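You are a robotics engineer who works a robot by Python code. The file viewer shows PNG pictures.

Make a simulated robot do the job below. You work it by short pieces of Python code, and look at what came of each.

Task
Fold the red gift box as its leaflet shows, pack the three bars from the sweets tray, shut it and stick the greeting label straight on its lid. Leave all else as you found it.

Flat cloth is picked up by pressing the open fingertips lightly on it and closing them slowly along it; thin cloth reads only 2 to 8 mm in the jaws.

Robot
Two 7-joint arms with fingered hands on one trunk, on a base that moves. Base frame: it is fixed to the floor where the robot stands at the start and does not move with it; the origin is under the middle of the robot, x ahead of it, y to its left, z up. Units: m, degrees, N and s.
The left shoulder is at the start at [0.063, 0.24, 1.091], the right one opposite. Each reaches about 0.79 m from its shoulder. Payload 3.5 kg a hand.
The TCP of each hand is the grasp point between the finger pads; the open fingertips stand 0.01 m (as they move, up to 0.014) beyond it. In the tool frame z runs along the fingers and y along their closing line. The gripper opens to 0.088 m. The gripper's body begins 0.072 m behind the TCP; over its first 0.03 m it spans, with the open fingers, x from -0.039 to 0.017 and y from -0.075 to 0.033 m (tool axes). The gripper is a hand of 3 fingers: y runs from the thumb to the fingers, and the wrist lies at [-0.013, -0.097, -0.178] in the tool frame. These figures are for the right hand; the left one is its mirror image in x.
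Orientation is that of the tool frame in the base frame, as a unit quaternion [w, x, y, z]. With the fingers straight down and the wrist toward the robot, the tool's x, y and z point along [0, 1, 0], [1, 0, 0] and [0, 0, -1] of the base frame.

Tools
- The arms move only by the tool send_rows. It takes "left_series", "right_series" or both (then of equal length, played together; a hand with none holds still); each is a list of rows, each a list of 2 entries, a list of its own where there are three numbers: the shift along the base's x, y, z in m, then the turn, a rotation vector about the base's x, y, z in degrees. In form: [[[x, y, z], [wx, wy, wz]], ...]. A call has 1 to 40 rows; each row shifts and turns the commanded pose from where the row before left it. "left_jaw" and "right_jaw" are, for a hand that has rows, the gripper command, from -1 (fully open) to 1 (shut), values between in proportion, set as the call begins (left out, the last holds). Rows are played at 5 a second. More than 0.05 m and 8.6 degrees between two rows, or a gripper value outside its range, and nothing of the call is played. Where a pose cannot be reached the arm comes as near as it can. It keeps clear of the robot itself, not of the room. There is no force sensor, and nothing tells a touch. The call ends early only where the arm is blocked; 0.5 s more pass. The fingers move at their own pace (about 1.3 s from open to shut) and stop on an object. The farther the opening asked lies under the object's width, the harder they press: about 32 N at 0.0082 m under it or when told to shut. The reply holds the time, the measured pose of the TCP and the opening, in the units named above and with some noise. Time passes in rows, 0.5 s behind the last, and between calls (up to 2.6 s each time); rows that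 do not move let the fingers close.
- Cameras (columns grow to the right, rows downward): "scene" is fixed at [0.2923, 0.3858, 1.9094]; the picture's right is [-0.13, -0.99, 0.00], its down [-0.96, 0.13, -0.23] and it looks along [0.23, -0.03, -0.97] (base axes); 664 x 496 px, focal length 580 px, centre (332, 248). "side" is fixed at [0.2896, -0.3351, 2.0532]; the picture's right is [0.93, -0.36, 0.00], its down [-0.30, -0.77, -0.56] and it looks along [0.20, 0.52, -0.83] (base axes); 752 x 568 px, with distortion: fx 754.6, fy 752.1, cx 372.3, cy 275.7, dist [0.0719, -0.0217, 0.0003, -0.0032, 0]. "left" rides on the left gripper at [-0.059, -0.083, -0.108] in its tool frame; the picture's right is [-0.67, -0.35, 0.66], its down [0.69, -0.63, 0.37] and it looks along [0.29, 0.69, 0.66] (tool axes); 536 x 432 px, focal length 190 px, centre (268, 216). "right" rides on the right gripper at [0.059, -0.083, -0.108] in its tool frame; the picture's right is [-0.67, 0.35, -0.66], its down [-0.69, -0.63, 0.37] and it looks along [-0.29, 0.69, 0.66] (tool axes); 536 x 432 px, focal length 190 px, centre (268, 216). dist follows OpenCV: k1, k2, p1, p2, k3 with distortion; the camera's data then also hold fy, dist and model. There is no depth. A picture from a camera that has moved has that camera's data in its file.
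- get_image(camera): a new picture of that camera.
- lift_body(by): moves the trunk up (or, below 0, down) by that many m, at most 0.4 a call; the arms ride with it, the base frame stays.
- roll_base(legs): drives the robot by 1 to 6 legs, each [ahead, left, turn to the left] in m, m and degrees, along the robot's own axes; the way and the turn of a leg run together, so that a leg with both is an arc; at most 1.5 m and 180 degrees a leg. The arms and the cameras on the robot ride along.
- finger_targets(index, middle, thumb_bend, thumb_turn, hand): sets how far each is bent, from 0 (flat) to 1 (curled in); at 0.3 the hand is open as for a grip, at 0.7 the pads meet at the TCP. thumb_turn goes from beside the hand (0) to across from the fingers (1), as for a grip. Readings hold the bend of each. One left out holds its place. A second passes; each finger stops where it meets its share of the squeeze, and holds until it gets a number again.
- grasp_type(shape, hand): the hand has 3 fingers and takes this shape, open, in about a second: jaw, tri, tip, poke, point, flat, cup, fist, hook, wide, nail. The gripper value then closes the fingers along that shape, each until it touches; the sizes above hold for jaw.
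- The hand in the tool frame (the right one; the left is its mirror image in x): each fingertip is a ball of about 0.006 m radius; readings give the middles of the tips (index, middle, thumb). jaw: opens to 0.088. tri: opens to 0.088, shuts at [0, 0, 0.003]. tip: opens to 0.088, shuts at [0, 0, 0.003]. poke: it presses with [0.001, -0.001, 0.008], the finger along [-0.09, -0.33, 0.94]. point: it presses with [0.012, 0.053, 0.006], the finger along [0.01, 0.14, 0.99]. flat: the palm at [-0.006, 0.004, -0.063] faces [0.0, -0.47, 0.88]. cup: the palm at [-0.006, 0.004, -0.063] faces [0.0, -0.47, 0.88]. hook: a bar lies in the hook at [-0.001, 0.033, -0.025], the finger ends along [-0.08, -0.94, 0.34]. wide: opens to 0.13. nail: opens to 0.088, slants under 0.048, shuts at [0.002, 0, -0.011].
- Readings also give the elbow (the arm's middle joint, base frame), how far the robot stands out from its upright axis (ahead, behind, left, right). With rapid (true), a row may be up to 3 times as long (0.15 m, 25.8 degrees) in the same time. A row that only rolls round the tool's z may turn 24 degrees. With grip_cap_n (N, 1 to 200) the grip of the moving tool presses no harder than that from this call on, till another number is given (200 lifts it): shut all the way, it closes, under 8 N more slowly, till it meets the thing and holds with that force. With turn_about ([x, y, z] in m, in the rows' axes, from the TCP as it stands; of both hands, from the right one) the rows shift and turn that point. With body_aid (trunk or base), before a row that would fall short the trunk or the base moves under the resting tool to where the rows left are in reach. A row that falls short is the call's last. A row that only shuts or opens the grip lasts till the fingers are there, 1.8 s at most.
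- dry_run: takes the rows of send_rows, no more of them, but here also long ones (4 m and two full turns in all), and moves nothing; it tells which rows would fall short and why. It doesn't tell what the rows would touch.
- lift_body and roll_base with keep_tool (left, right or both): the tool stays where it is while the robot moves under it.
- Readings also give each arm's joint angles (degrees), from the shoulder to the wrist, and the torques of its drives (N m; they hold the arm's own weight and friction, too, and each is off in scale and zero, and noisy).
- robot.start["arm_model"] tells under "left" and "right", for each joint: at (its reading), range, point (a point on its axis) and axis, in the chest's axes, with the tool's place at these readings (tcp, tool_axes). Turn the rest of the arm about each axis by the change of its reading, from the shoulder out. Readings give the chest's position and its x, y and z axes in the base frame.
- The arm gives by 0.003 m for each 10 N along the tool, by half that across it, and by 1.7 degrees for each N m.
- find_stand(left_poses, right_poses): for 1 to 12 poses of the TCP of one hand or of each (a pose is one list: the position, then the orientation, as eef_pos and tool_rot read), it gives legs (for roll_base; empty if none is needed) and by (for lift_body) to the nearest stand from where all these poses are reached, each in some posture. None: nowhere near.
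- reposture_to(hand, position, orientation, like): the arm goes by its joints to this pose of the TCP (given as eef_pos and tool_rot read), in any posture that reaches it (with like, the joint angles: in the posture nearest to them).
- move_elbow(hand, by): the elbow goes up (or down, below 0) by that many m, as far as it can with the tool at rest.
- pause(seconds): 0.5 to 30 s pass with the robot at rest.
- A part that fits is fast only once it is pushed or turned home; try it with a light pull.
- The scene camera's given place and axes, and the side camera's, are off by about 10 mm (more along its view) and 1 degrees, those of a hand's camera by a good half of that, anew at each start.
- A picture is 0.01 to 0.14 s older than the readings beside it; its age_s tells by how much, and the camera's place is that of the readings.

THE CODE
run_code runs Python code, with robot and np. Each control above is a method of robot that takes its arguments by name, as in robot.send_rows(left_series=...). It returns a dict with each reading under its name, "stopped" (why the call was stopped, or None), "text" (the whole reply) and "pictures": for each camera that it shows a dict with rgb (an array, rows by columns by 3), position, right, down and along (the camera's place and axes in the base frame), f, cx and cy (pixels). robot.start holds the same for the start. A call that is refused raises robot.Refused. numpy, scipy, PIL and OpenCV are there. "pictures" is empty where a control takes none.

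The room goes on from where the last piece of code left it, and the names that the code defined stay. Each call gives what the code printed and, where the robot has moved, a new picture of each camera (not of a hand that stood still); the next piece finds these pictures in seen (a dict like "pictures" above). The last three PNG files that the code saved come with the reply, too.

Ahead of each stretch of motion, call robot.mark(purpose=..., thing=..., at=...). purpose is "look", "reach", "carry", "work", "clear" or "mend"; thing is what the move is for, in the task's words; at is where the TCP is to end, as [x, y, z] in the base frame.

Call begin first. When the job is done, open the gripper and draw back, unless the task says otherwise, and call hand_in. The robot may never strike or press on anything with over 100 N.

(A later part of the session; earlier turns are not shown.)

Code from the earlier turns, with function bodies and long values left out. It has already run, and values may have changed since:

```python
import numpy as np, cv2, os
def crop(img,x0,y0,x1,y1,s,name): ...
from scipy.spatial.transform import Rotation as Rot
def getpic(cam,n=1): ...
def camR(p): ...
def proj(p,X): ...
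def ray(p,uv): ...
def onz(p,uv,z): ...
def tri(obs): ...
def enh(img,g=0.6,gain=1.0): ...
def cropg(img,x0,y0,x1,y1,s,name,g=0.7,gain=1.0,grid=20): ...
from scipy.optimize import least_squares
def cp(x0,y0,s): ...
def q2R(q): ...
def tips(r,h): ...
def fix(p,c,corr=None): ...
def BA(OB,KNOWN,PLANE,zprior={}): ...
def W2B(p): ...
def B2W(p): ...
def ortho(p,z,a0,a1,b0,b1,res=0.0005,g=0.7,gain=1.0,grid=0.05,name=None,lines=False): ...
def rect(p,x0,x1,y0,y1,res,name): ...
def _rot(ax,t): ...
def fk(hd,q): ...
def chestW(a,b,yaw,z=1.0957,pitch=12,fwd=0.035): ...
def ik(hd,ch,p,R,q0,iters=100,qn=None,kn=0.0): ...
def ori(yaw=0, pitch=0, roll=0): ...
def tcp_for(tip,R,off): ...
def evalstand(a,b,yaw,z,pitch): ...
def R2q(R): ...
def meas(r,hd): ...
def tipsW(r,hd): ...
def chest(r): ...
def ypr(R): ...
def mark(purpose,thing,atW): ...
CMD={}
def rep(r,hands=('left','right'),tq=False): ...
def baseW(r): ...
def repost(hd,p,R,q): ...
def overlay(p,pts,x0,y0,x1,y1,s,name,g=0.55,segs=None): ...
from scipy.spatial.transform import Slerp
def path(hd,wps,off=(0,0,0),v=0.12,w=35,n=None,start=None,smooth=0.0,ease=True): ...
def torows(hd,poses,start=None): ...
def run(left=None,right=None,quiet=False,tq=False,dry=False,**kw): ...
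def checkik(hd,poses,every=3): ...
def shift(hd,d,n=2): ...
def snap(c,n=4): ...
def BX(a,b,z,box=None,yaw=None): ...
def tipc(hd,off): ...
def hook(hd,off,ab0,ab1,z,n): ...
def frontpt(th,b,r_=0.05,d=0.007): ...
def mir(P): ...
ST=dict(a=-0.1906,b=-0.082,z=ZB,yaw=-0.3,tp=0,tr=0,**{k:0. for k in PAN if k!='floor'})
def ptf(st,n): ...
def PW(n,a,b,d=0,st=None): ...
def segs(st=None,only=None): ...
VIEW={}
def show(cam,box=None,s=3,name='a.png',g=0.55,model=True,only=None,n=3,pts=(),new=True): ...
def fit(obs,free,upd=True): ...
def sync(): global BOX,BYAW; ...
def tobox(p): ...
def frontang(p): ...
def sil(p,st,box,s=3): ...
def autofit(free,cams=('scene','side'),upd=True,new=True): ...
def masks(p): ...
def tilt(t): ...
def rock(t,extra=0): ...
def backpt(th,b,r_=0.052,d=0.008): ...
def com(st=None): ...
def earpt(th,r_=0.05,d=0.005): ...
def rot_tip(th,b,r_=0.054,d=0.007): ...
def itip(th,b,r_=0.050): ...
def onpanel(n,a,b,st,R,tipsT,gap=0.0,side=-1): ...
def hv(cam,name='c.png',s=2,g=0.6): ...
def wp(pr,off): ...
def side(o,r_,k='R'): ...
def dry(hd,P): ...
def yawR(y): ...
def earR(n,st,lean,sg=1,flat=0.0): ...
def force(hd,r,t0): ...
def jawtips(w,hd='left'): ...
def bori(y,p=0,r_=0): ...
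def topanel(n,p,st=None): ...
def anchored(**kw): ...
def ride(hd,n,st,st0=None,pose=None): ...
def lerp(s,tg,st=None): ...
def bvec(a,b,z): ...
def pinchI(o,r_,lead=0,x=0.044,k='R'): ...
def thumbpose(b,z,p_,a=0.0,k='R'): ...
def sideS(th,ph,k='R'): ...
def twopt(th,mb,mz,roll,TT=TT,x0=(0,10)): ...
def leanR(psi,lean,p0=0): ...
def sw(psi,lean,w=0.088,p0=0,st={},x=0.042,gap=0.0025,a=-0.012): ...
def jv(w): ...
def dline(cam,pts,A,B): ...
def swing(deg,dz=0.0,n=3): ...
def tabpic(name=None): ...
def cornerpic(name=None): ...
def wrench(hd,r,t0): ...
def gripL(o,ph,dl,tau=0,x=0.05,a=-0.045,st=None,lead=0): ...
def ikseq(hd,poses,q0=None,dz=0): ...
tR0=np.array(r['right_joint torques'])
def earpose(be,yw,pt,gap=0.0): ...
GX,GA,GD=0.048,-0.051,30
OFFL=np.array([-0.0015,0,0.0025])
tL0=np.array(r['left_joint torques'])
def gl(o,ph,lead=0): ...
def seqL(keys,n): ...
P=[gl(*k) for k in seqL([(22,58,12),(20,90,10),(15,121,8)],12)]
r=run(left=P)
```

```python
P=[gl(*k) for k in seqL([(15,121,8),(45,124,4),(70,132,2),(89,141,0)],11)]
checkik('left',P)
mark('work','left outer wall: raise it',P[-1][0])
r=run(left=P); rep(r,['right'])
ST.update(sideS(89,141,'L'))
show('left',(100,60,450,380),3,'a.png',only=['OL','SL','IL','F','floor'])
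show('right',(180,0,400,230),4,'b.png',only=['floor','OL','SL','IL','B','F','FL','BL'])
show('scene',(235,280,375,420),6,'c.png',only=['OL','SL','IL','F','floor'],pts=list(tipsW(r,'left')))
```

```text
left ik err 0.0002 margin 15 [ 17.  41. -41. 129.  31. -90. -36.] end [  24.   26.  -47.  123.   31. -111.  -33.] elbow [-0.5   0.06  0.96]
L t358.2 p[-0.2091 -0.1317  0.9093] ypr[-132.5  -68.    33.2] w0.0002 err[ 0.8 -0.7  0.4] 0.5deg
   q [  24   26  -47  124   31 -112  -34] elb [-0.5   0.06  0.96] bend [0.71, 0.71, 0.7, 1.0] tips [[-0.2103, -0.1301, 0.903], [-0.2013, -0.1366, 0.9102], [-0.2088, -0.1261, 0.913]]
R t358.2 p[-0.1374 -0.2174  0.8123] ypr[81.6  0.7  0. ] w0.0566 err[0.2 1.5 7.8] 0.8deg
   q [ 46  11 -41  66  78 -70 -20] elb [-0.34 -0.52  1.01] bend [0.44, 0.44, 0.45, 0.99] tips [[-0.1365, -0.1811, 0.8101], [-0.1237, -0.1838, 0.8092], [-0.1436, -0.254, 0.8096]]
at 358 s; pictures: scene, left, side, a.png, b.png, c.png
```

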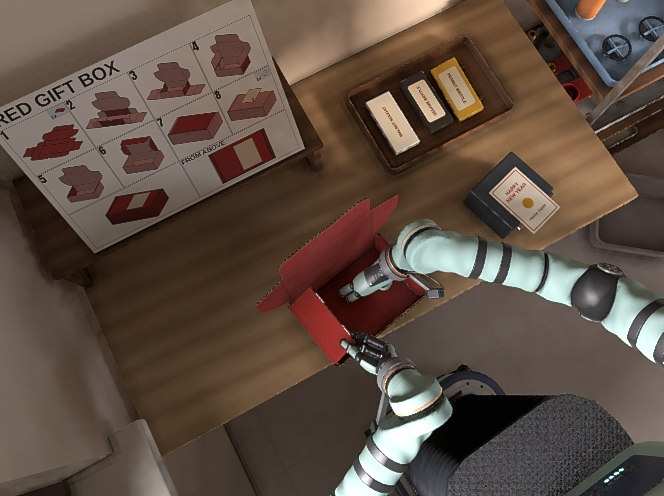

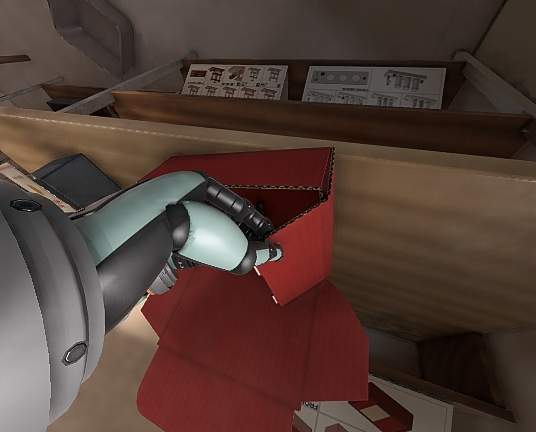

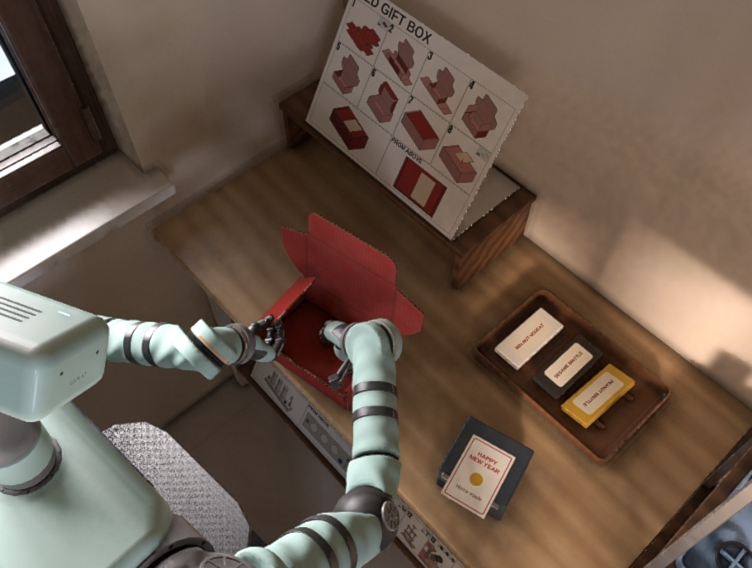

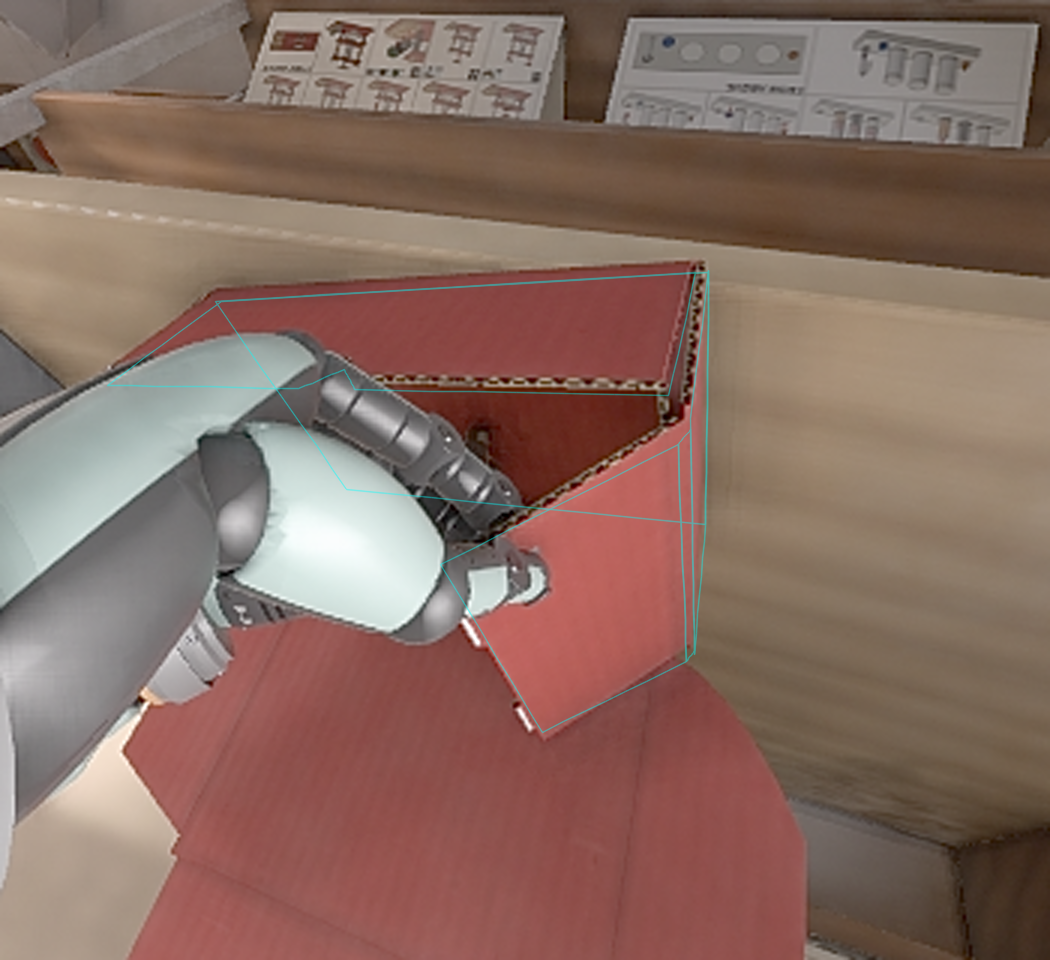

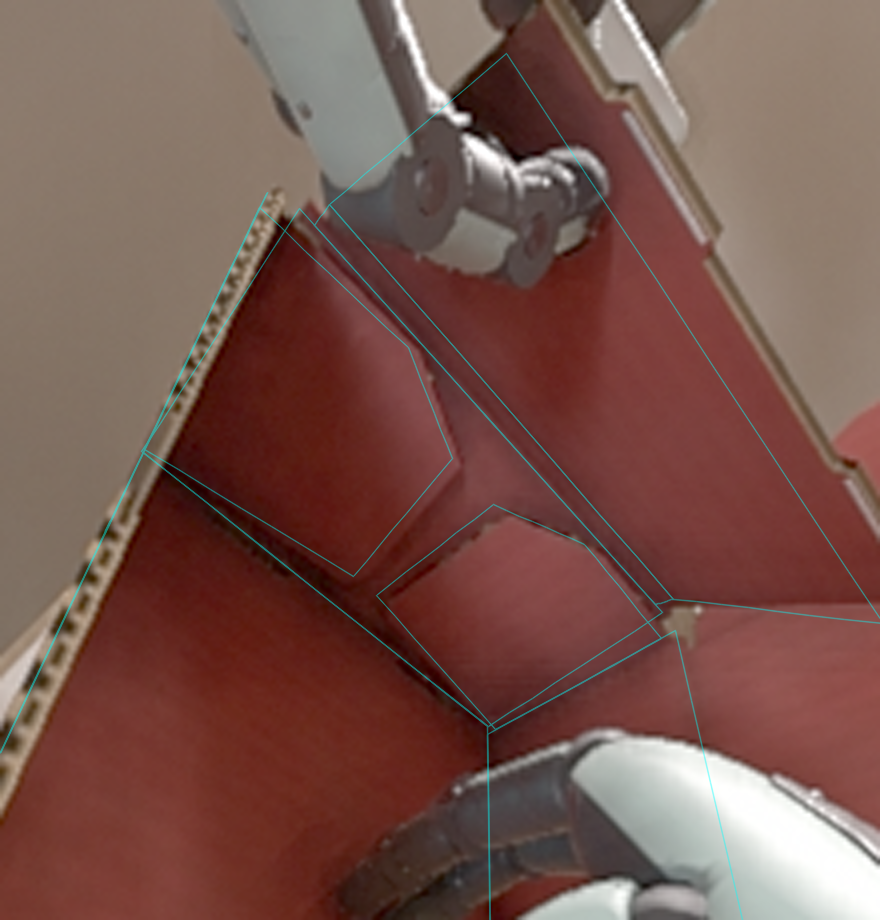

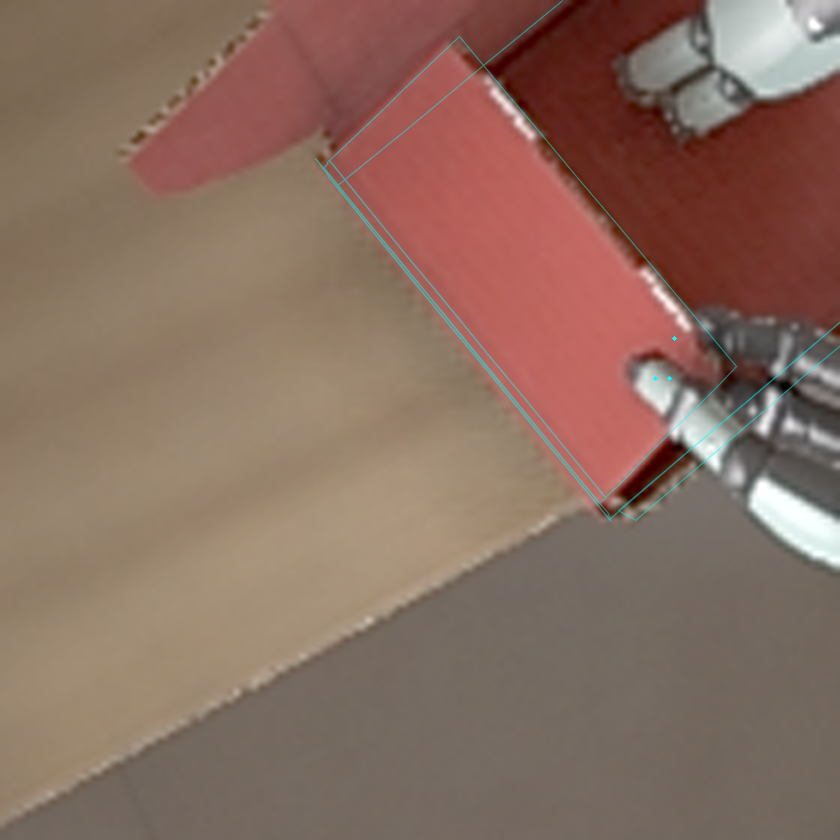

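```python
WJ=0.044
ftL,thL=jawtips(WJ,'left')
def pushL(o,ph,yw,pt,rl,x=0.040,a=-0.030,gap=0.0,w=WJ):
    p,R=onpanel('IL',a,0.183+x,sideS(o,ph,'L'),bori(yw,pt,rl),jawtips(w,'left')[0],gap=gap); return p+OFFP,R
OFFP=np.array([0,0,0.002])
P1=[gl(*k) for k in seqL([(89,141,0),(58,114,0)],5)]
p,R=P1[-1]
out=(p-R[:,2]*0.030+bvec(-0.008,0.012,0.0),R)
pre=pushL(45,98,-68,22,0,gap=0.012)
mid=(BX(-0.095,0.205,0.925),Slerp([0,1],Rot.from_matrix([R,pre[1]]))(0.55).as_matrix())
P2=path('left',[out,mid,pre],start=P1[-1],v=0.12,w=35,smooth=0.15)
for o_ in ikseq('left',P1+P2)[::2]: print(*o_)
for p,R in P2: print(np.round(tobox(p+R@ftL[0]),3),np.round(tobox(p+R@ftL[1]),3),np.round(tobox(p+R@thL),3))
print(np.round(tobox(PW('IL',-0.0633,0.2495,0,dict(ST,**sideS(50,105,'L')))),3))
```

```text
[  22   29  -46  125   32 -106  -34] 0.0 18 [-0.5   0.07  0.97] [-0.36 -0.16  1.05]
[ 18  39 -40 130  32 -88 -34] 0.0 13 [-0.54  0.12  0.99] [-0.37 -0.1   1.05]
[ 12  47 -36 131  31 -69 -36] 0.0 12 [-0.57  0.15  1.  ] [-0.38 -0.06  1.04]
[  9  48 -35 137  31 -72 -34] 0.0002 7 [-0.58  0.16  1.01] [-0.4  -0.06  1.05]
[  6  52 -30 139  38 -69 -31] 0.0 5 [-0.6   0.17  1.02] [-0.4  -0.04  1.07]
[  4  59 -24 137  51 -61 -29] 0.0 6 [-0.61  0.19  1.05] [-0.4   0.    1.07]
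[  1  66 -19 133  65 -50 -31] 0.0 10 [-0.62  0.21  1.09] [-0.39  0.04  1.08]
[  1  71 -19 127  84 -42 -38] 0.0 17 [-0.62  0.23  1.11] [-0.37  0.08  1.07]
[  6  69 -22 117 101 -41 -45] 0.0 26 [-0.6   0.22  1.1 ] [-0.34  0.1   1.06]
[ 10  65 -22 109 115 -45 -49] 0.0 35 [-0.59  0.21  1.08] [-0.32  0.12  1.04]
[ 12  62 -23 101 123 -49 -51] 0.0 40 [-0.57  0.2   1.07] [-0.3   0.14  1.02]
[-0.064  0.106  0.9  ] [-0.057  0.101  0.911] [-0.063  0.155  0.928]
[-0.076  0.109  0.905] [-0.069  0.104  0.916] [-0.076  0.158  0.933]
[-0.085  0.114  0.909] [-0.078  0.109  0.92 ] [-0.084  0.164  0.935]
[-0.089  0.122  0.911] [-0.08   0.118  0.922] [-0.087  0.173  0.934]
[-0.09   0.131  0.913] [-0.081  0.128  0.924] [-0.089  0.184  0.932]
[-0.091  0.141  0.915] [-0.082  0.139  0.925] [-0.09   0.195  0.93 ]
[-0.093  0.151  0.917] [-0.082  0.15   0.926] [-0.092  0.206  0.928]
[-0.094  0.161  0.919] [-0.082  0.162  0.927] [-0.094  0.217  0.925]
[-0.094  0.171  0.921] [-0.082  0.173  0.928] [-0.096  0.227  0.923]
[-0.088  0.175  0.92 ] [-0.076  0.178  0.926] [-0.092  0.232  0.917]
[-0.078  0.175  0.916] [-0.066  0.178  0.921] [-0.084  0.231  0.91 ]
[-0.068  0.174  0.912] [-0.056  0.178  0.916] [-0.076  0.229  0.903]
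[-0.059  0.174  0.909] [-0.046  0.178  0.912] [-0.069  0.227  0.896]
[-0.051  0.173  0.906] [-0.037  0.178  0.908] [-0.062  0.226  0.89 ]
[-0.043  0.173  0.903] [-0.03   0.178  0.904] [-0.056  0.225  0.885]
[-0.036  0.173  0.9  ] [-0.024  0.178  0.9  ] [-0.052  0.223  0.881]
[-0.063  0.137  0.924]
at 358 s; pictures: none, as the robot has not moved
```

```python
mark('clear','left inner wall: let go of its corner',out[0])
Pa=P1+path('left',[out],start=P1[-1],n=3)
r=run(left=Pa,left_jaw=jv(0.022),quiet=True)
D=np.array([0.02,-0.04,0]); ST['a']+=D[0]; ST['b']+=D[1]; sync()
pre=pushL(47,100,-68,22,0,gap=0.014)
mid=(BX(-0.100,0.205,0.922),Slerp([0,1],Rot.from_matrix([out[1],pre[1]]))(0.55).as_matrix())
P2=path('left',[mid,pre],v=0.12,w=35,smooth=0.15)
PR=path('right',[(CMD['right'][0]+D,None)],n=8)
checkik('left',P2); checkik('right',PR)
mark('reach','left inner wall: its outer face',pre[0])
r=run(left=P2,right=PR,left_jaw=jv(WJ))
ST.update(sideS(47,100,'L'))
show('left',(150,60,500,400),3,'a.png',only=['OL','SL','IL','F','floor'])
show('right',(180,0,400,230),4,'b.png',only=['floor','OL','SL','IL','B','F','FL','BL'])
show('scene',None,4,'c.png',pts=list(tipsW(r,'left')))
```

```text
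left ik err 0.0000 margin 5 [  7.  49. -33. 139.  34. -72. -32.] end [ 16.  54. -23. 102. 111. -52. -40.] elbow [-0.55  0.18  1.04]
right ik err 0.0001 margin 34 [ 46.  11. -40.  63.  79. -68. -23.] end [ 46.  14. -38.  62.  83. -70. -28.] elbow [-0.34 -0.54  1.01]
L t363.4 p[-0.2033 -0.0432  0.8974] ypr[-56.9  22.2   0. ] w0.0424 err[1.3 1.2 2. ] 0.2deg
   q [ 15  54 -22 103 111 -52 -38] elb [-0.55  0.18  1.04] bend [0.5, 0.5, 0.52, 1.0] tips [[-0.1924, -0.0694, 0.9046], [-0.1808, -0.0612, 0.9049], [-0.2178, -0.0213, 0.8854]]
R t363.4 p[-0.1174 -0.2584  0.8113] ypr[81.9  1.2 -0.5] w0.0607 err[0.2 0.6 6.8] 0.8deg
   q [ 46  15 -38  66  83 -71 -26] elb [-0.34 -0.55  1.01] bend [0.43, 0.42, 0.43, 0.99] tips [[-0.1179, -0.222, 0.8087], [-0.1033, -0.2226, 0.8078], [-0.1216, -0.2974, 0.8087]]
at 363 s; pictures: scene, right, left, side, a.png, b.png, c.png
```

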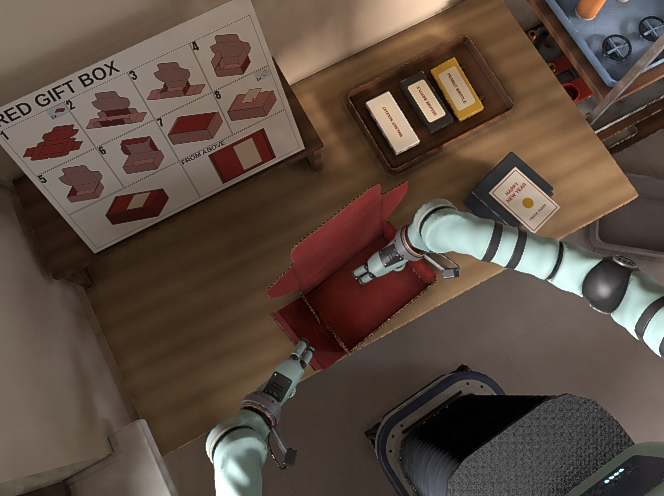

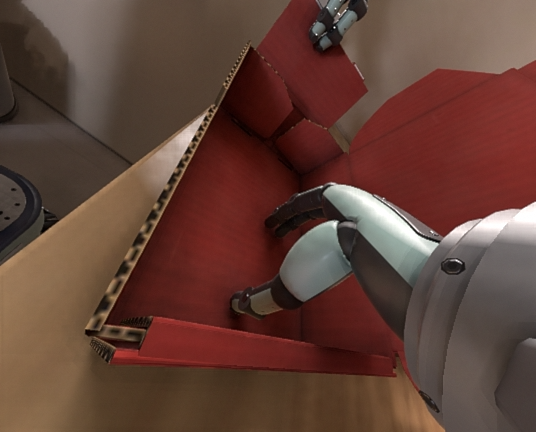

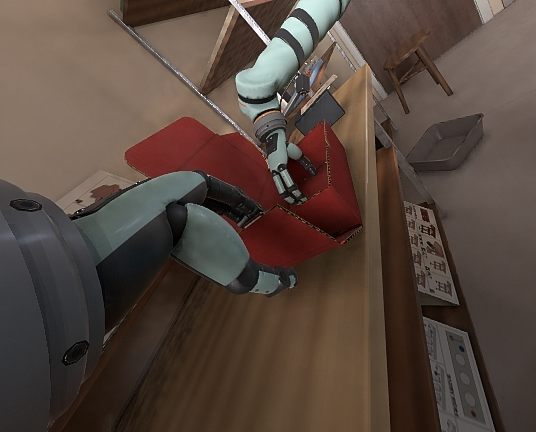

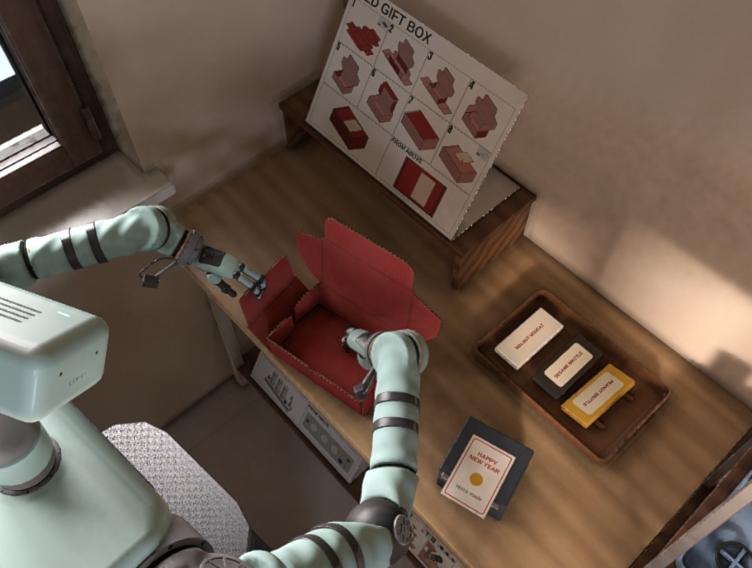

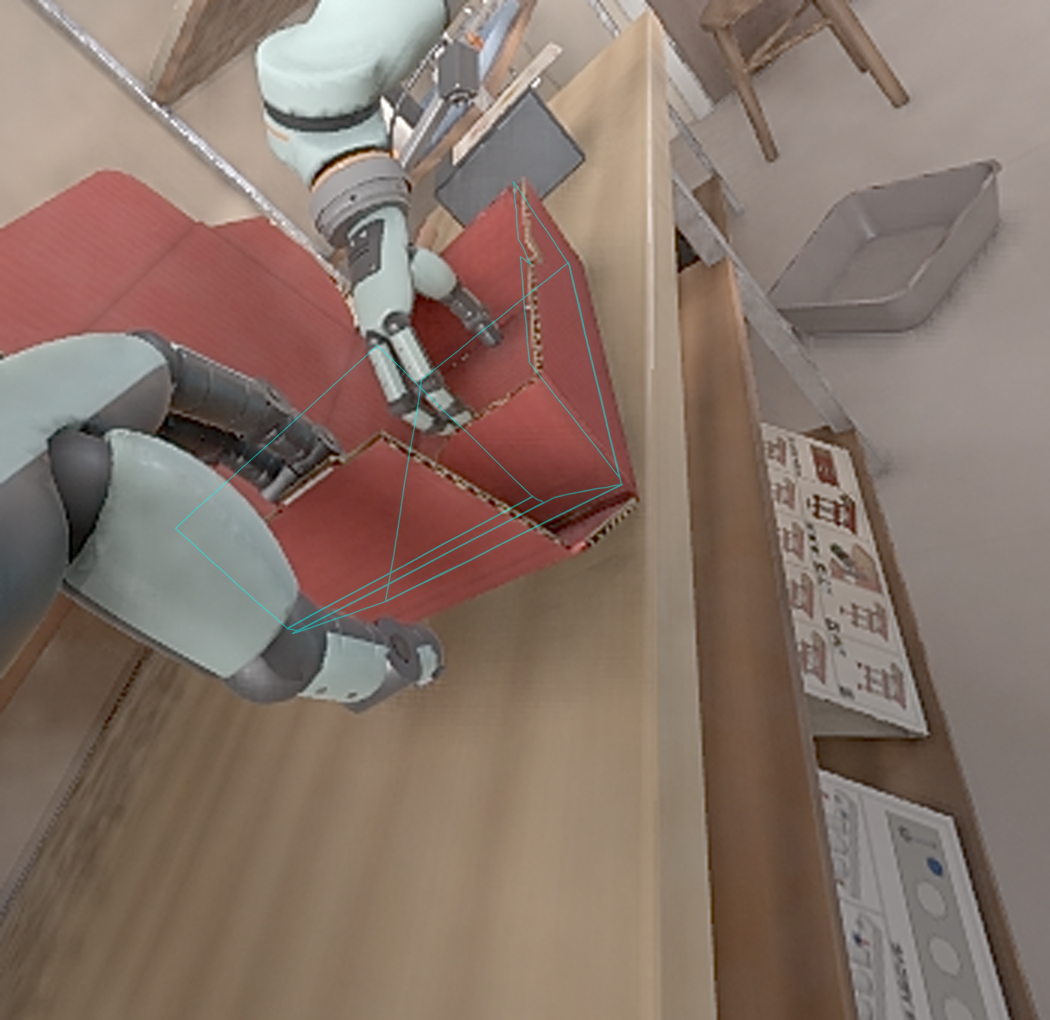

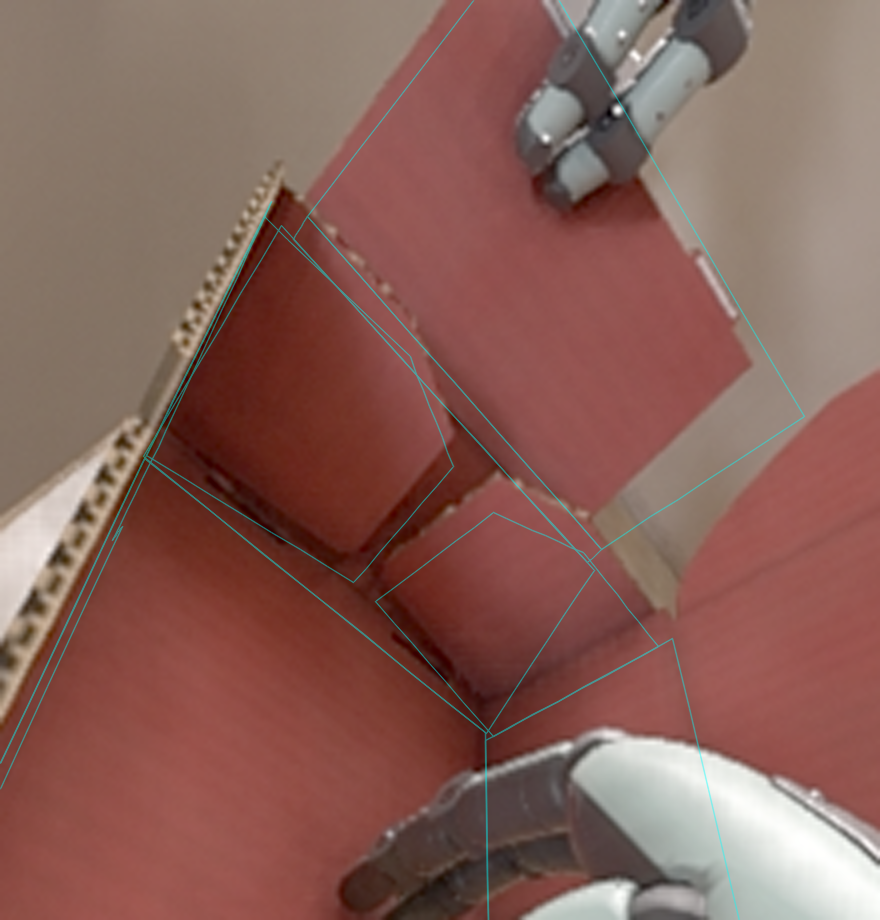

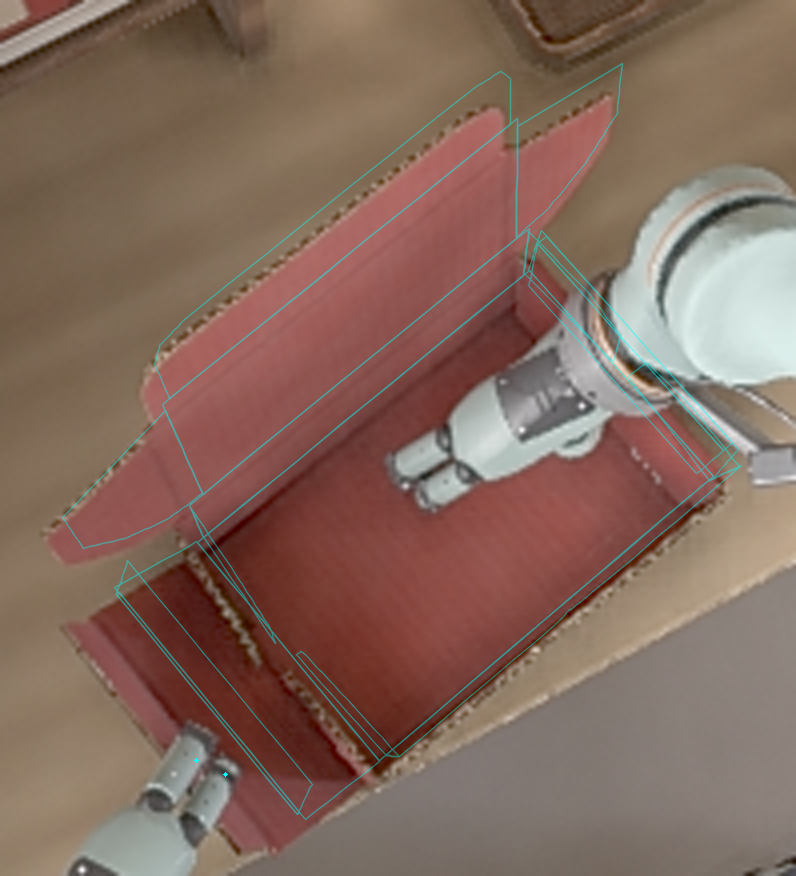

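```python
obs=[('left',(385,435),'IL',-0.0633,0.2495),('left',(583,548),'OL',-0.07,0.177),('left',(635,497),'floor',-0.07,0.109),('left',(540,372),'F',-0.137,0.105),('left',(525,180),'F',-0.137,-0.105),
('right',(752,365),'IL',0.0633,0.2495),('right',(485,700),'floor',0.0695,0.105),('right',(280,165),'F',-0.137,0.105),('right',(665,612),'B',0.1385,0.105),
('scene',(63,630),'IL',0.0633,0.2495),('scene',(378,785),'F',-0.137,0.105),('scene',(722,497),'F',-0.137,-0.105),('scene',(512,315),'floor',0.0695,-0.101)]
def fitL(obs,free,upd=True):
    def res(x):
        st=dict(ST); d=dict(zip(free,x)); 
        if 'rl' in d: st['SL']=st['IL']=d.pop('rl')
        st.update(d)
        return np.concatenate([(proj(VIEW[c][0],W2B(PW(n,a,b,0,st)))[0]-VIEW[c][1](*uv)) for c,uv,n,a,b in obs])
    s=least_squares(res,[ST['SL'] if k=='rl' else ST[k] for k in free],x_scale=[0.001 if k in('a','b','z') else 1 for k in free])
    d=dict(zip(free,map(float,s.x))); print({k:round(v,4) for k,v in d.items()},np.round(s.fun,1))
    if upd:
        if 'rl' in d: ST['SL']=ST['IL']=d.pop('rl')
        ST.update(d); sync()
fitL(obs,['a','b','yaw','OL','rl','F','B'])
print([np.round(tobox(x),4) for x in tipsW(r,'left')], np.round(tobox(PW('IL',0,0.2495)),4), np.round(tobox(PW('IL',0,0.183)),4))
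show('left',(150,60,500,400),3,'a.png',only=['OL','SL','IL','F','floor'],new=False)
show('right',(50,250,430,432),3,'b.png',model=False)
```

```text
{'a': -0.1337, 'b': -0.2189, 'yaw': 10.475, 'OL': 40.5264, 'rl': 21.3964, 'F': 85.6785, 'B': 82.3126} [-1.1  0.4  0.6  0.2  2.   2.1 -0.6  2.2 -1.   0.2 -0.8 -1.1 -2.5  2.1
 -2.4  0.2 -0.3  0.2  1.1 -1.4  0.5 -0.8  1.3 -0.6 -0.6 -2.2]
[array([-0.0305,  0.1577,  0.9046]), array([-0.0176,  0.1636,  0.9049]), array([-0.0467,  0.2096,  0.8854])] [0.     0.1712 0.9175] [0.     0.1635 0.8515]
at 363 s; pictures: a.png, b.png
```

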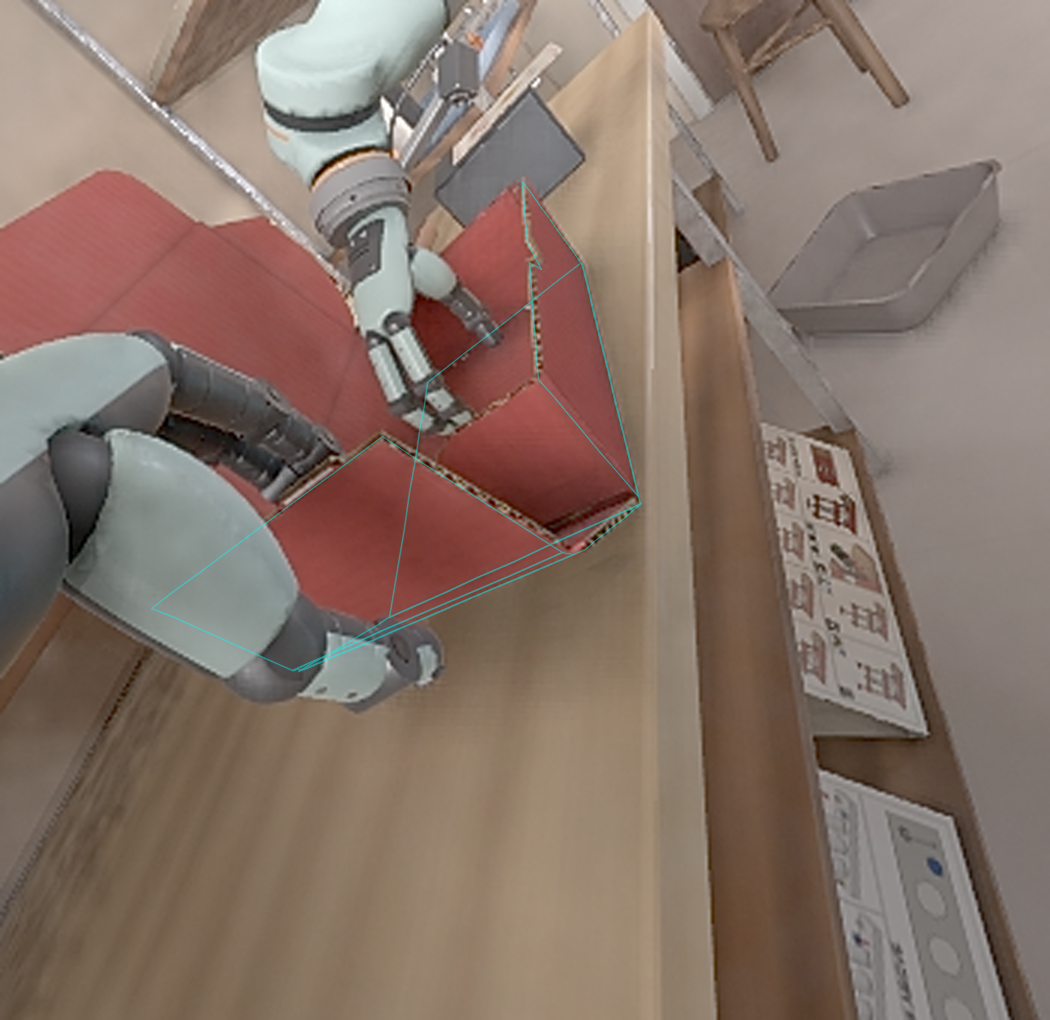

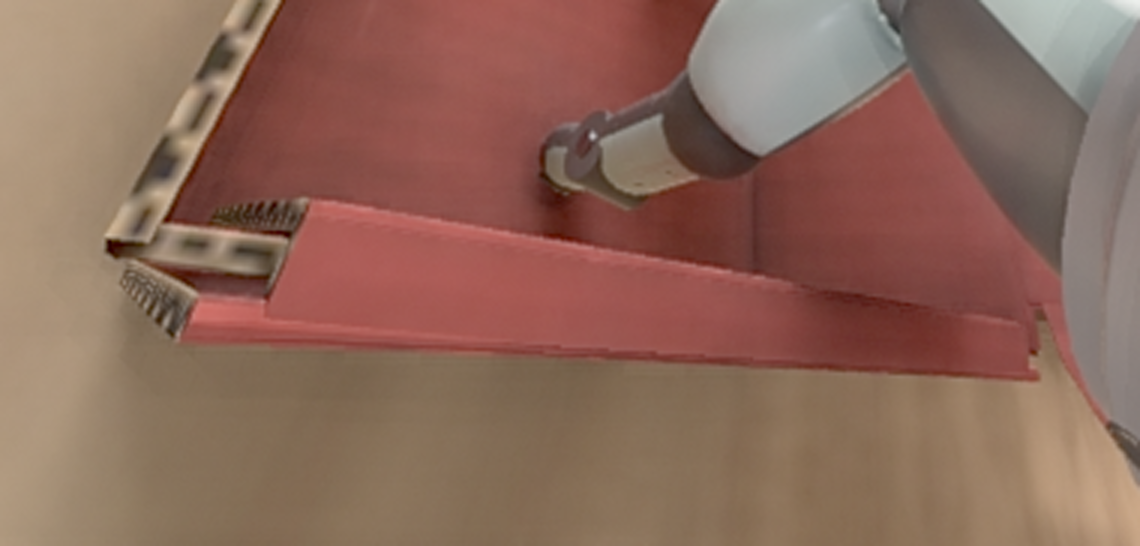

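```python
WJ=0.048
K=[(41,84,-70,36,0,0.050),(60,113,-74,30,-4,0.048),(77,143,-78,25,-8,0.045),(86,172,-82,19,-12,0.042)]
W_=[pushL(o,ph,yw,pt,rl,x=x,a=-0.028,w=WJ) for o,ph,yw,pt,rl,x in K]
k0=pushL(*K[0][:5],x=0.05,a=-0.028,w=WJ,gap=0.007)
p0,R0=CMD['left']; Rm=Slerp([0,1],Rot.from_matrix([R0,k0[1]]))
P=path('left',[(p0+bvec(0,-0.002,0.026),Rm(0.2).as_matrix()),(k0[0]+bvec(0,0.004,0.033),Rm(0.8).as_matrix()),k0],v=0.09,smooth=0.1)
ftL,thL=jawtips(WJ,'left')
for p,R in P+W_: print(np.round(tobox(p+R@ftL[0]),3),np.round(tobox(p+R@ftL[1]),3),np.round(tobox(p+R@thL),3))
for o_ in ikseq('left',P+W_)[::2]: print(*o_)
```

```text
[-0.031  0.155  0.914] [-0.019  0.161  0.914] [-0.048  0.209  0.892]
[-0.032  0.156  0.926] [-0.019  0.161  0.926] [-0.048  0.209  0.903]
[-0.033  0.166  0.932] [-0.02   0.171  0.932] [-0.048  0.218  0.906]
[-0.034  0.181  0.932] [-0.021  0.186  0.932] [-0.047  0.231  0.902]
[-0.034  0.185  0.923] [-0.021  0.19   0.923] [-0.047  0.234  0.891]
[-0.034  0.184  0.911] [-0.021  0.189  0.911] [-0.047  0.233  0.878]
[-0.035  0.183  0.902] [-0.021  0.187  0.902] [-0.047  0.231  0.868]
[-0.035  0.176  0.903] [-0.021  0.181  0.903] [-0.047  0.224  0.869]
[-0.035  0.131  0.917] [-0.021  0.135  0.916] [-0.046  0.183  0.889]
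[-0.035  0.089  0.91 ] [-0.021  0.092  0.908] [-0.045  0.144  0.886]
[-0.035  0.069  0.893] [-0.021  0.071  0.89 ] [-0.042  0.126  0.874]
[ 15  54 -21 103 112 -53 -39] 0.0001 41 [-0.55  0.18  1.04] [-0.28  0.1   1.03]
[ 13  54 -17 102 121 -55 -46] 0.0 42 [-0.56  0.18  1.04] [-0.29  0.11  1.03]
[ 10  49 -12  95 132 -61 -58] 0.0 32 [-0.58  0.17  1.02] [-0.29  0.14  1.  ]
[  9  46 -11  91 134 -63 -63] 0.0 30 [-0.58  0.15  1.01] [-0.29  0.14  0.97]
[ 18  49 -21  96 126 -60 -49] 0.0002 37 [-0.54  0.16  1.02] [-0.26  0.09  1.01]
[ 35  45 -37  86 124 -68 -36] 0.0001 40 [-0.46  0.14  1.04] [-0.19  0.03  1.02]
at 363 s; pictures: none, as the robot has not moved
```

```python
mark('mend','left inner wall: fingertips to its outer face',k0[0])
r=run(left=P,left_jaw=jv(WJ),quiet=True)
P=path('left',W_,v=0.06,w=25,smooth=0.12)
mark('work','left inner wall: roll it over',P[-1][0])
r=run(left=P); rep(r,['right']); print([np.round(tobox(x),4) for x in tipsW(r,'left')])
ST.update(sideS(86,172,'L'))
show('left',(150,60,500,400),3,'a.png',only=['OL','SL','IL','F','floor'])
show('right',(180,0,400,230),4,'b.png',only=['floor','OL','SL','IL','B','F','FL','BL'])
show('scene',None,4,'c.png',pts=list(tipsW(r,'left')))
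```

```text
L t368.5 p[-0.1861 -0.1284  0.886 ] ypr[-71.4  19.2 -11.9] w0.0482 err[0.3 0.5 1.3] 0.3deg
   q [ 34  44 -35  88 122 -69 -34] elb [-0.46  0.14  1.04] bend [0.48, 0.48, 0.49, 1.0] tips [[-0.1797, -0.1579, 0.8933], [-0.1661, -0.152, 0.8904], [-0.1977, -0.1025, 0.8742]]
R t368.5 p[-0.1171 -0.2578  0.8126] ypr[81.4  0.8 -0.4] w0.0583 err[0.5 1.1 8.1] 0.9deg
   q [ 46  15 -39  66  82 -72 -25] elb [-0.34 -0.54  1.01] bend [0.43, 0.42, 0.45, 0.99] tips [[-0.1173, -0.2215, 0.8097], [-0.1027, -0.2225, 0.8102], [-0.1223, -0.2945, 0.8093]]
[array([-0.0341,  0.0684,  0.8933]), array([-0.0196,  0.0717,  0.8904]), array([-0.0417,  0.1261,  0.8742])]
at 369 s; pictures: scene, left, side, a.png, b.png, c.png
```

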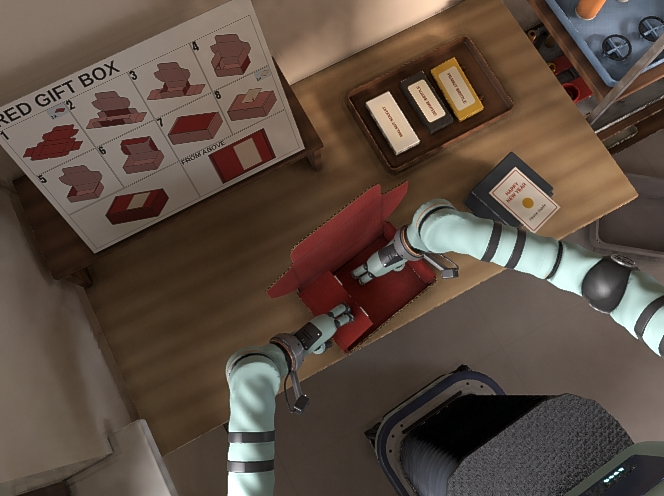

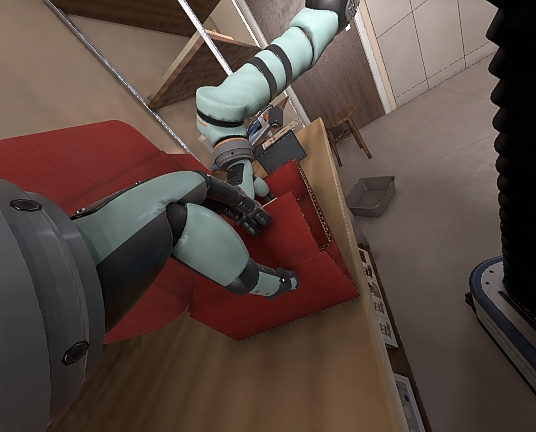

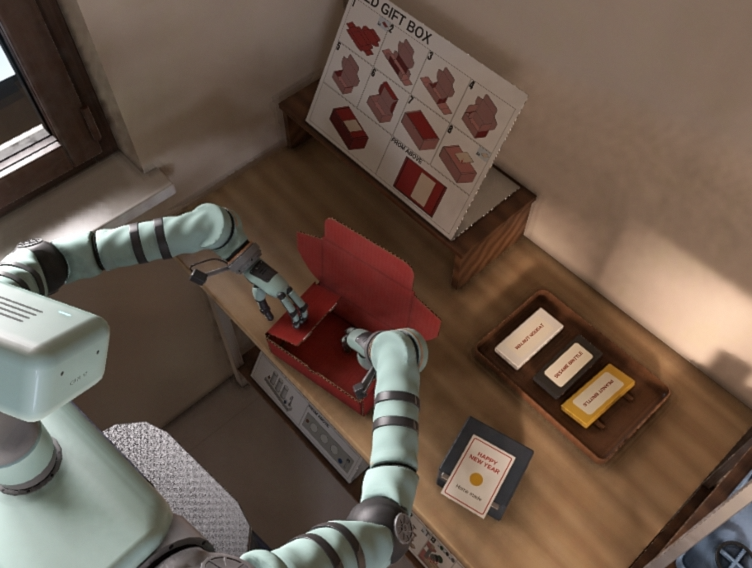

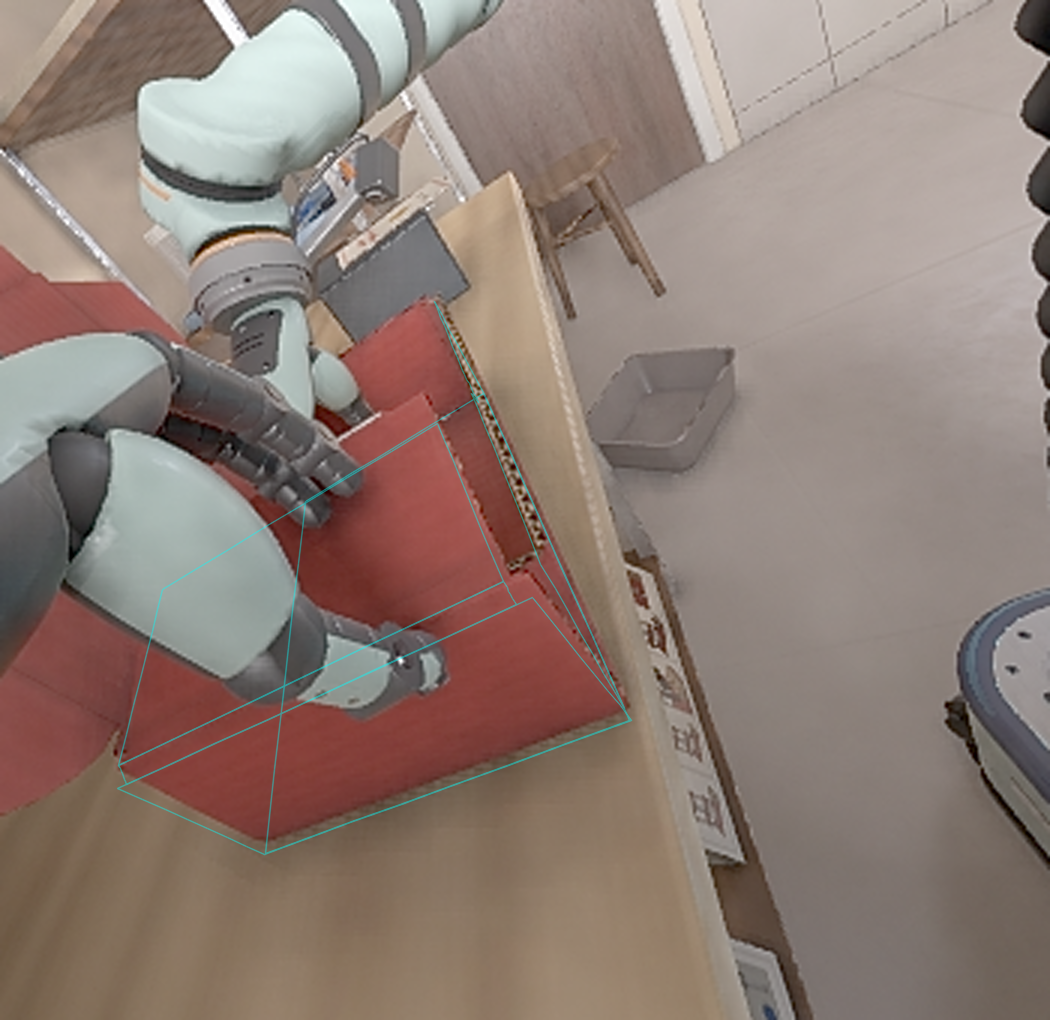

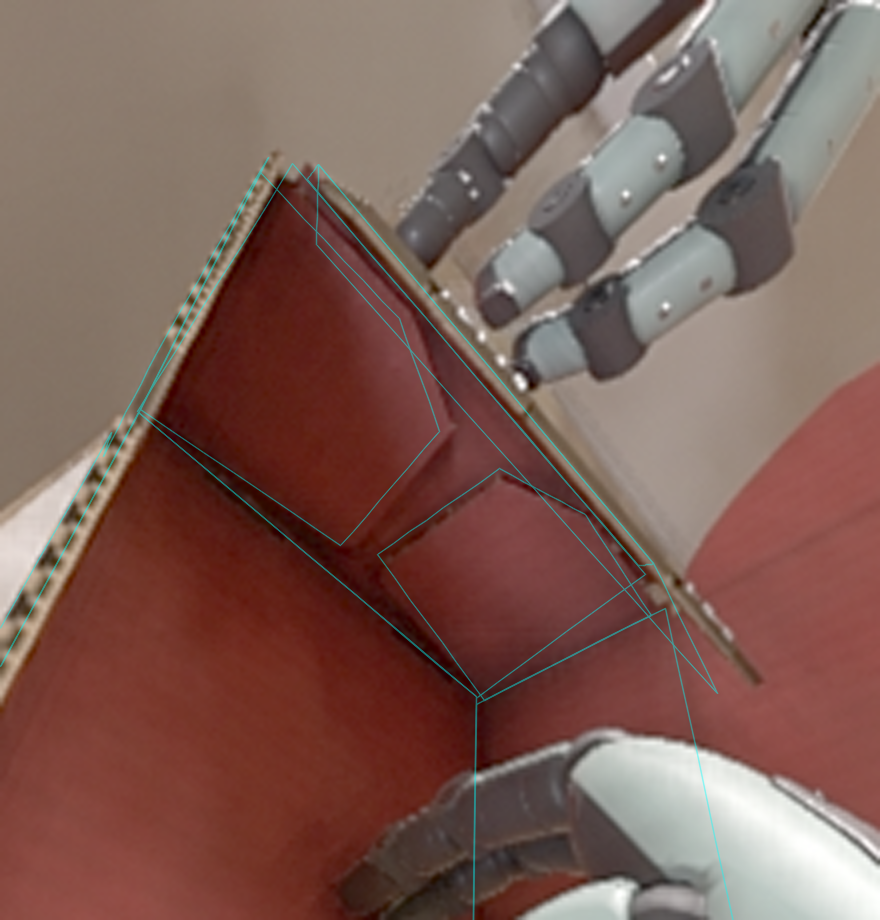

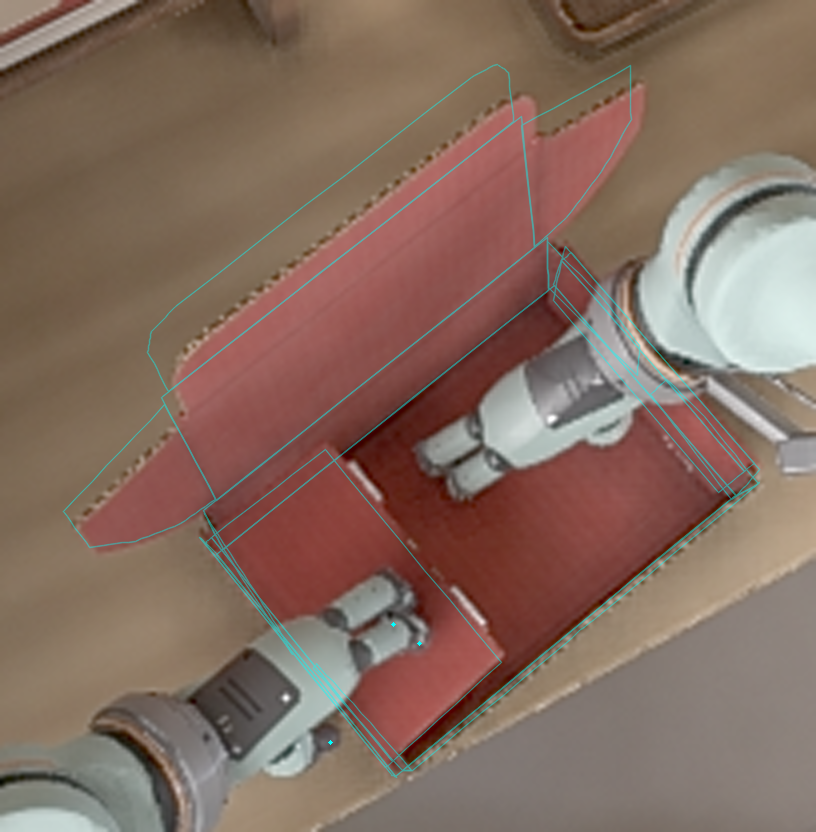

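```python
ST['B']=86
obs=[('left',(427,396),'IL',-0.0633,0.2495),('left',(527,572),'OL',-0.07,0.177),('left',(626,706),'floor',-0.07,0.109),('left',(268,840),'floor',0.07,0.109),('left',(435,298),'F',-0.137,-0.105),
('right',(760,683),'IL',0.0633,0.2495),('right',(478,700),'floor',0.0695,0.105),('right',(277,157),'F',-0.137,0.105),
('scene',(331,447),'IL',0.0633,0.2495),('scene',(503,652),'IL',-0.0633,0.2495),('scene',(760,478),'F',-0.137,-0.105)]
fitL(obs,['a','b','yaw','OL','rl','F'])
print([np.round(topanel(x,'IL') if False else ptf(ST,'IL')[0].T@(x-ptf(ST,'IL')[1]),4) for x in tipsW(r,'left')])
```

```text
{'a': -0.1342, 'b': -0.2223, 'yaw': 10.4345, 'OL': 88.6477, 'rl': 37.7477, 'F': 87.0683} [-1.3 -0.4  0.3  1.2  1.3  0.9 -0.4  1.  -0.9  0.4 -0.8 -0.2 -1.1  2.2
 -2.3  1.8  0.6 -1.5  1.9  0.9  0.9 -0.2]
[array([-0.0331,  0.2222, -0.0081]), array([-0.0186,  0.2182, -0.0062]), array([-0.0407,  0.1614, -0.0055])]
at 369 s; pictures: none, as the robot has not moved
```

```python
K=[(89,182,-84,16,-14,0.038),(89,202,-86,11,-17,0.038),(89,222,-88,7,-20,0.039)]
W_=[pushL(o,ph,yw,pt,rl,x=x,a=-0.030,w=WJ) for o,ph,yw,pt,rl,x in K]
P=path('left',W_,v=0.04,w=20,smooth=0.1)
W2=pushL(89,248,-88.5,4,-24,x=0.043,a=-0.033,w=0.024)
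P2=path('left',[W2],start=P[-1],n=4)
f2,t2=jawtips(0.024,'left')
for p,R in W_: print(np.round(tobox(p+R@ftL[0]),3),np.round(tobox(p+R@ftL[1]),3),np.round(tobox(p+R@thL),3))
p,R=W2; print(np.round(tobox(p+R@f2[0]),3),np.round(tobox(p+R@f2[1]),3),np.round(tobox(p+R@t2),3),tobox(p)-tobox(P[-1][0]))
checkik('left',P+P2)
mark('work','left inner wall: press it down into the box',W2[0])
r=run(left=P,quiet=True); tL0=np.array(r['left_joint torques'])
r=run(left=P2,left_jaw=jv(0.024),grip_cap_n=12); rep(r,['right']); print([np.round(tobox(x),4) for x in tipsW(r,'left')],force('left',r,tL0))
ST.update(sideS(89,248,'L'))
show('left',(150,100,500,400),3,'a.png',only=['OL','SL','IL','F','floor'])
show('right',(190,10,380,210),5,'b.png',only=['floor','OL','SL','IL','B','F'])
```

```text
[-0.037  0.067  0.886] [-0.023  0.068  0.882] [-0.042  0.125  0.87 ]
[-0.037  0.066  0.872] [-0.023  0.067  0.868] [-0.039  0.125  0.862]
[-0.037  0.069  0.858] [-0.023  0.07   0.853] [-0.036  0.129  0.851]
[-0.039  0.08   0.839] [-0.027  0.08   0.834] [-0.036  0.116  0.837] [-0.00143361 -0.0012402  -0.01645361]
left ik err 0.0002 margin 33 [ 48.  35. -48.  64. 131. -89. -29.] end [ 48.  35. -48.  64. 131. -89. -29.] elbow [-0.39  0.08  1.06]
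L t371.5 p[-0.1849 -0.1313  0.8414] ypr[-77.9   3.9 -23.7] w0.0302 err[1.1 0.6 2.4] 0.3deg
   q [ 48  36 -48  66 130 -89 -28] elb [-0.4   0.09  1.06] bend [0.58, 0.54, 0.58, 1.0] tips [[-0.1857, -0.151, 0.8411], [-0.1726, -0.1524, 0.8361], [-0.1905, -0.1126, 0.8388]]
R t371.5 p[-0.1173 -0.2582  0.8125] ypr[81.7  0.4 -0.3] w0.0572 err[0.3 0.7 8. ] 1.2deg
   q [ 46  15 -39  66  82 -72 -24] elb [-0.34 -0.54  1.01] bend [0.43, 0.44, 0.44, 0.99] tips [[-0.1176, -0.2219, 0.8094], [-0.1035, -0.2248, 0.8096], [-0.123, -0.2933, 0.81]]
[array([-0.0378,  0.0794,  0.8411]), array([-0.0251,  0.0757,  0.8361]), array([-0.0355,  0.1181,  0.8388])] [-0.7 -2.6 -0.8]
at 372 s; pictures: scene, left, side, a.png, b.png
```

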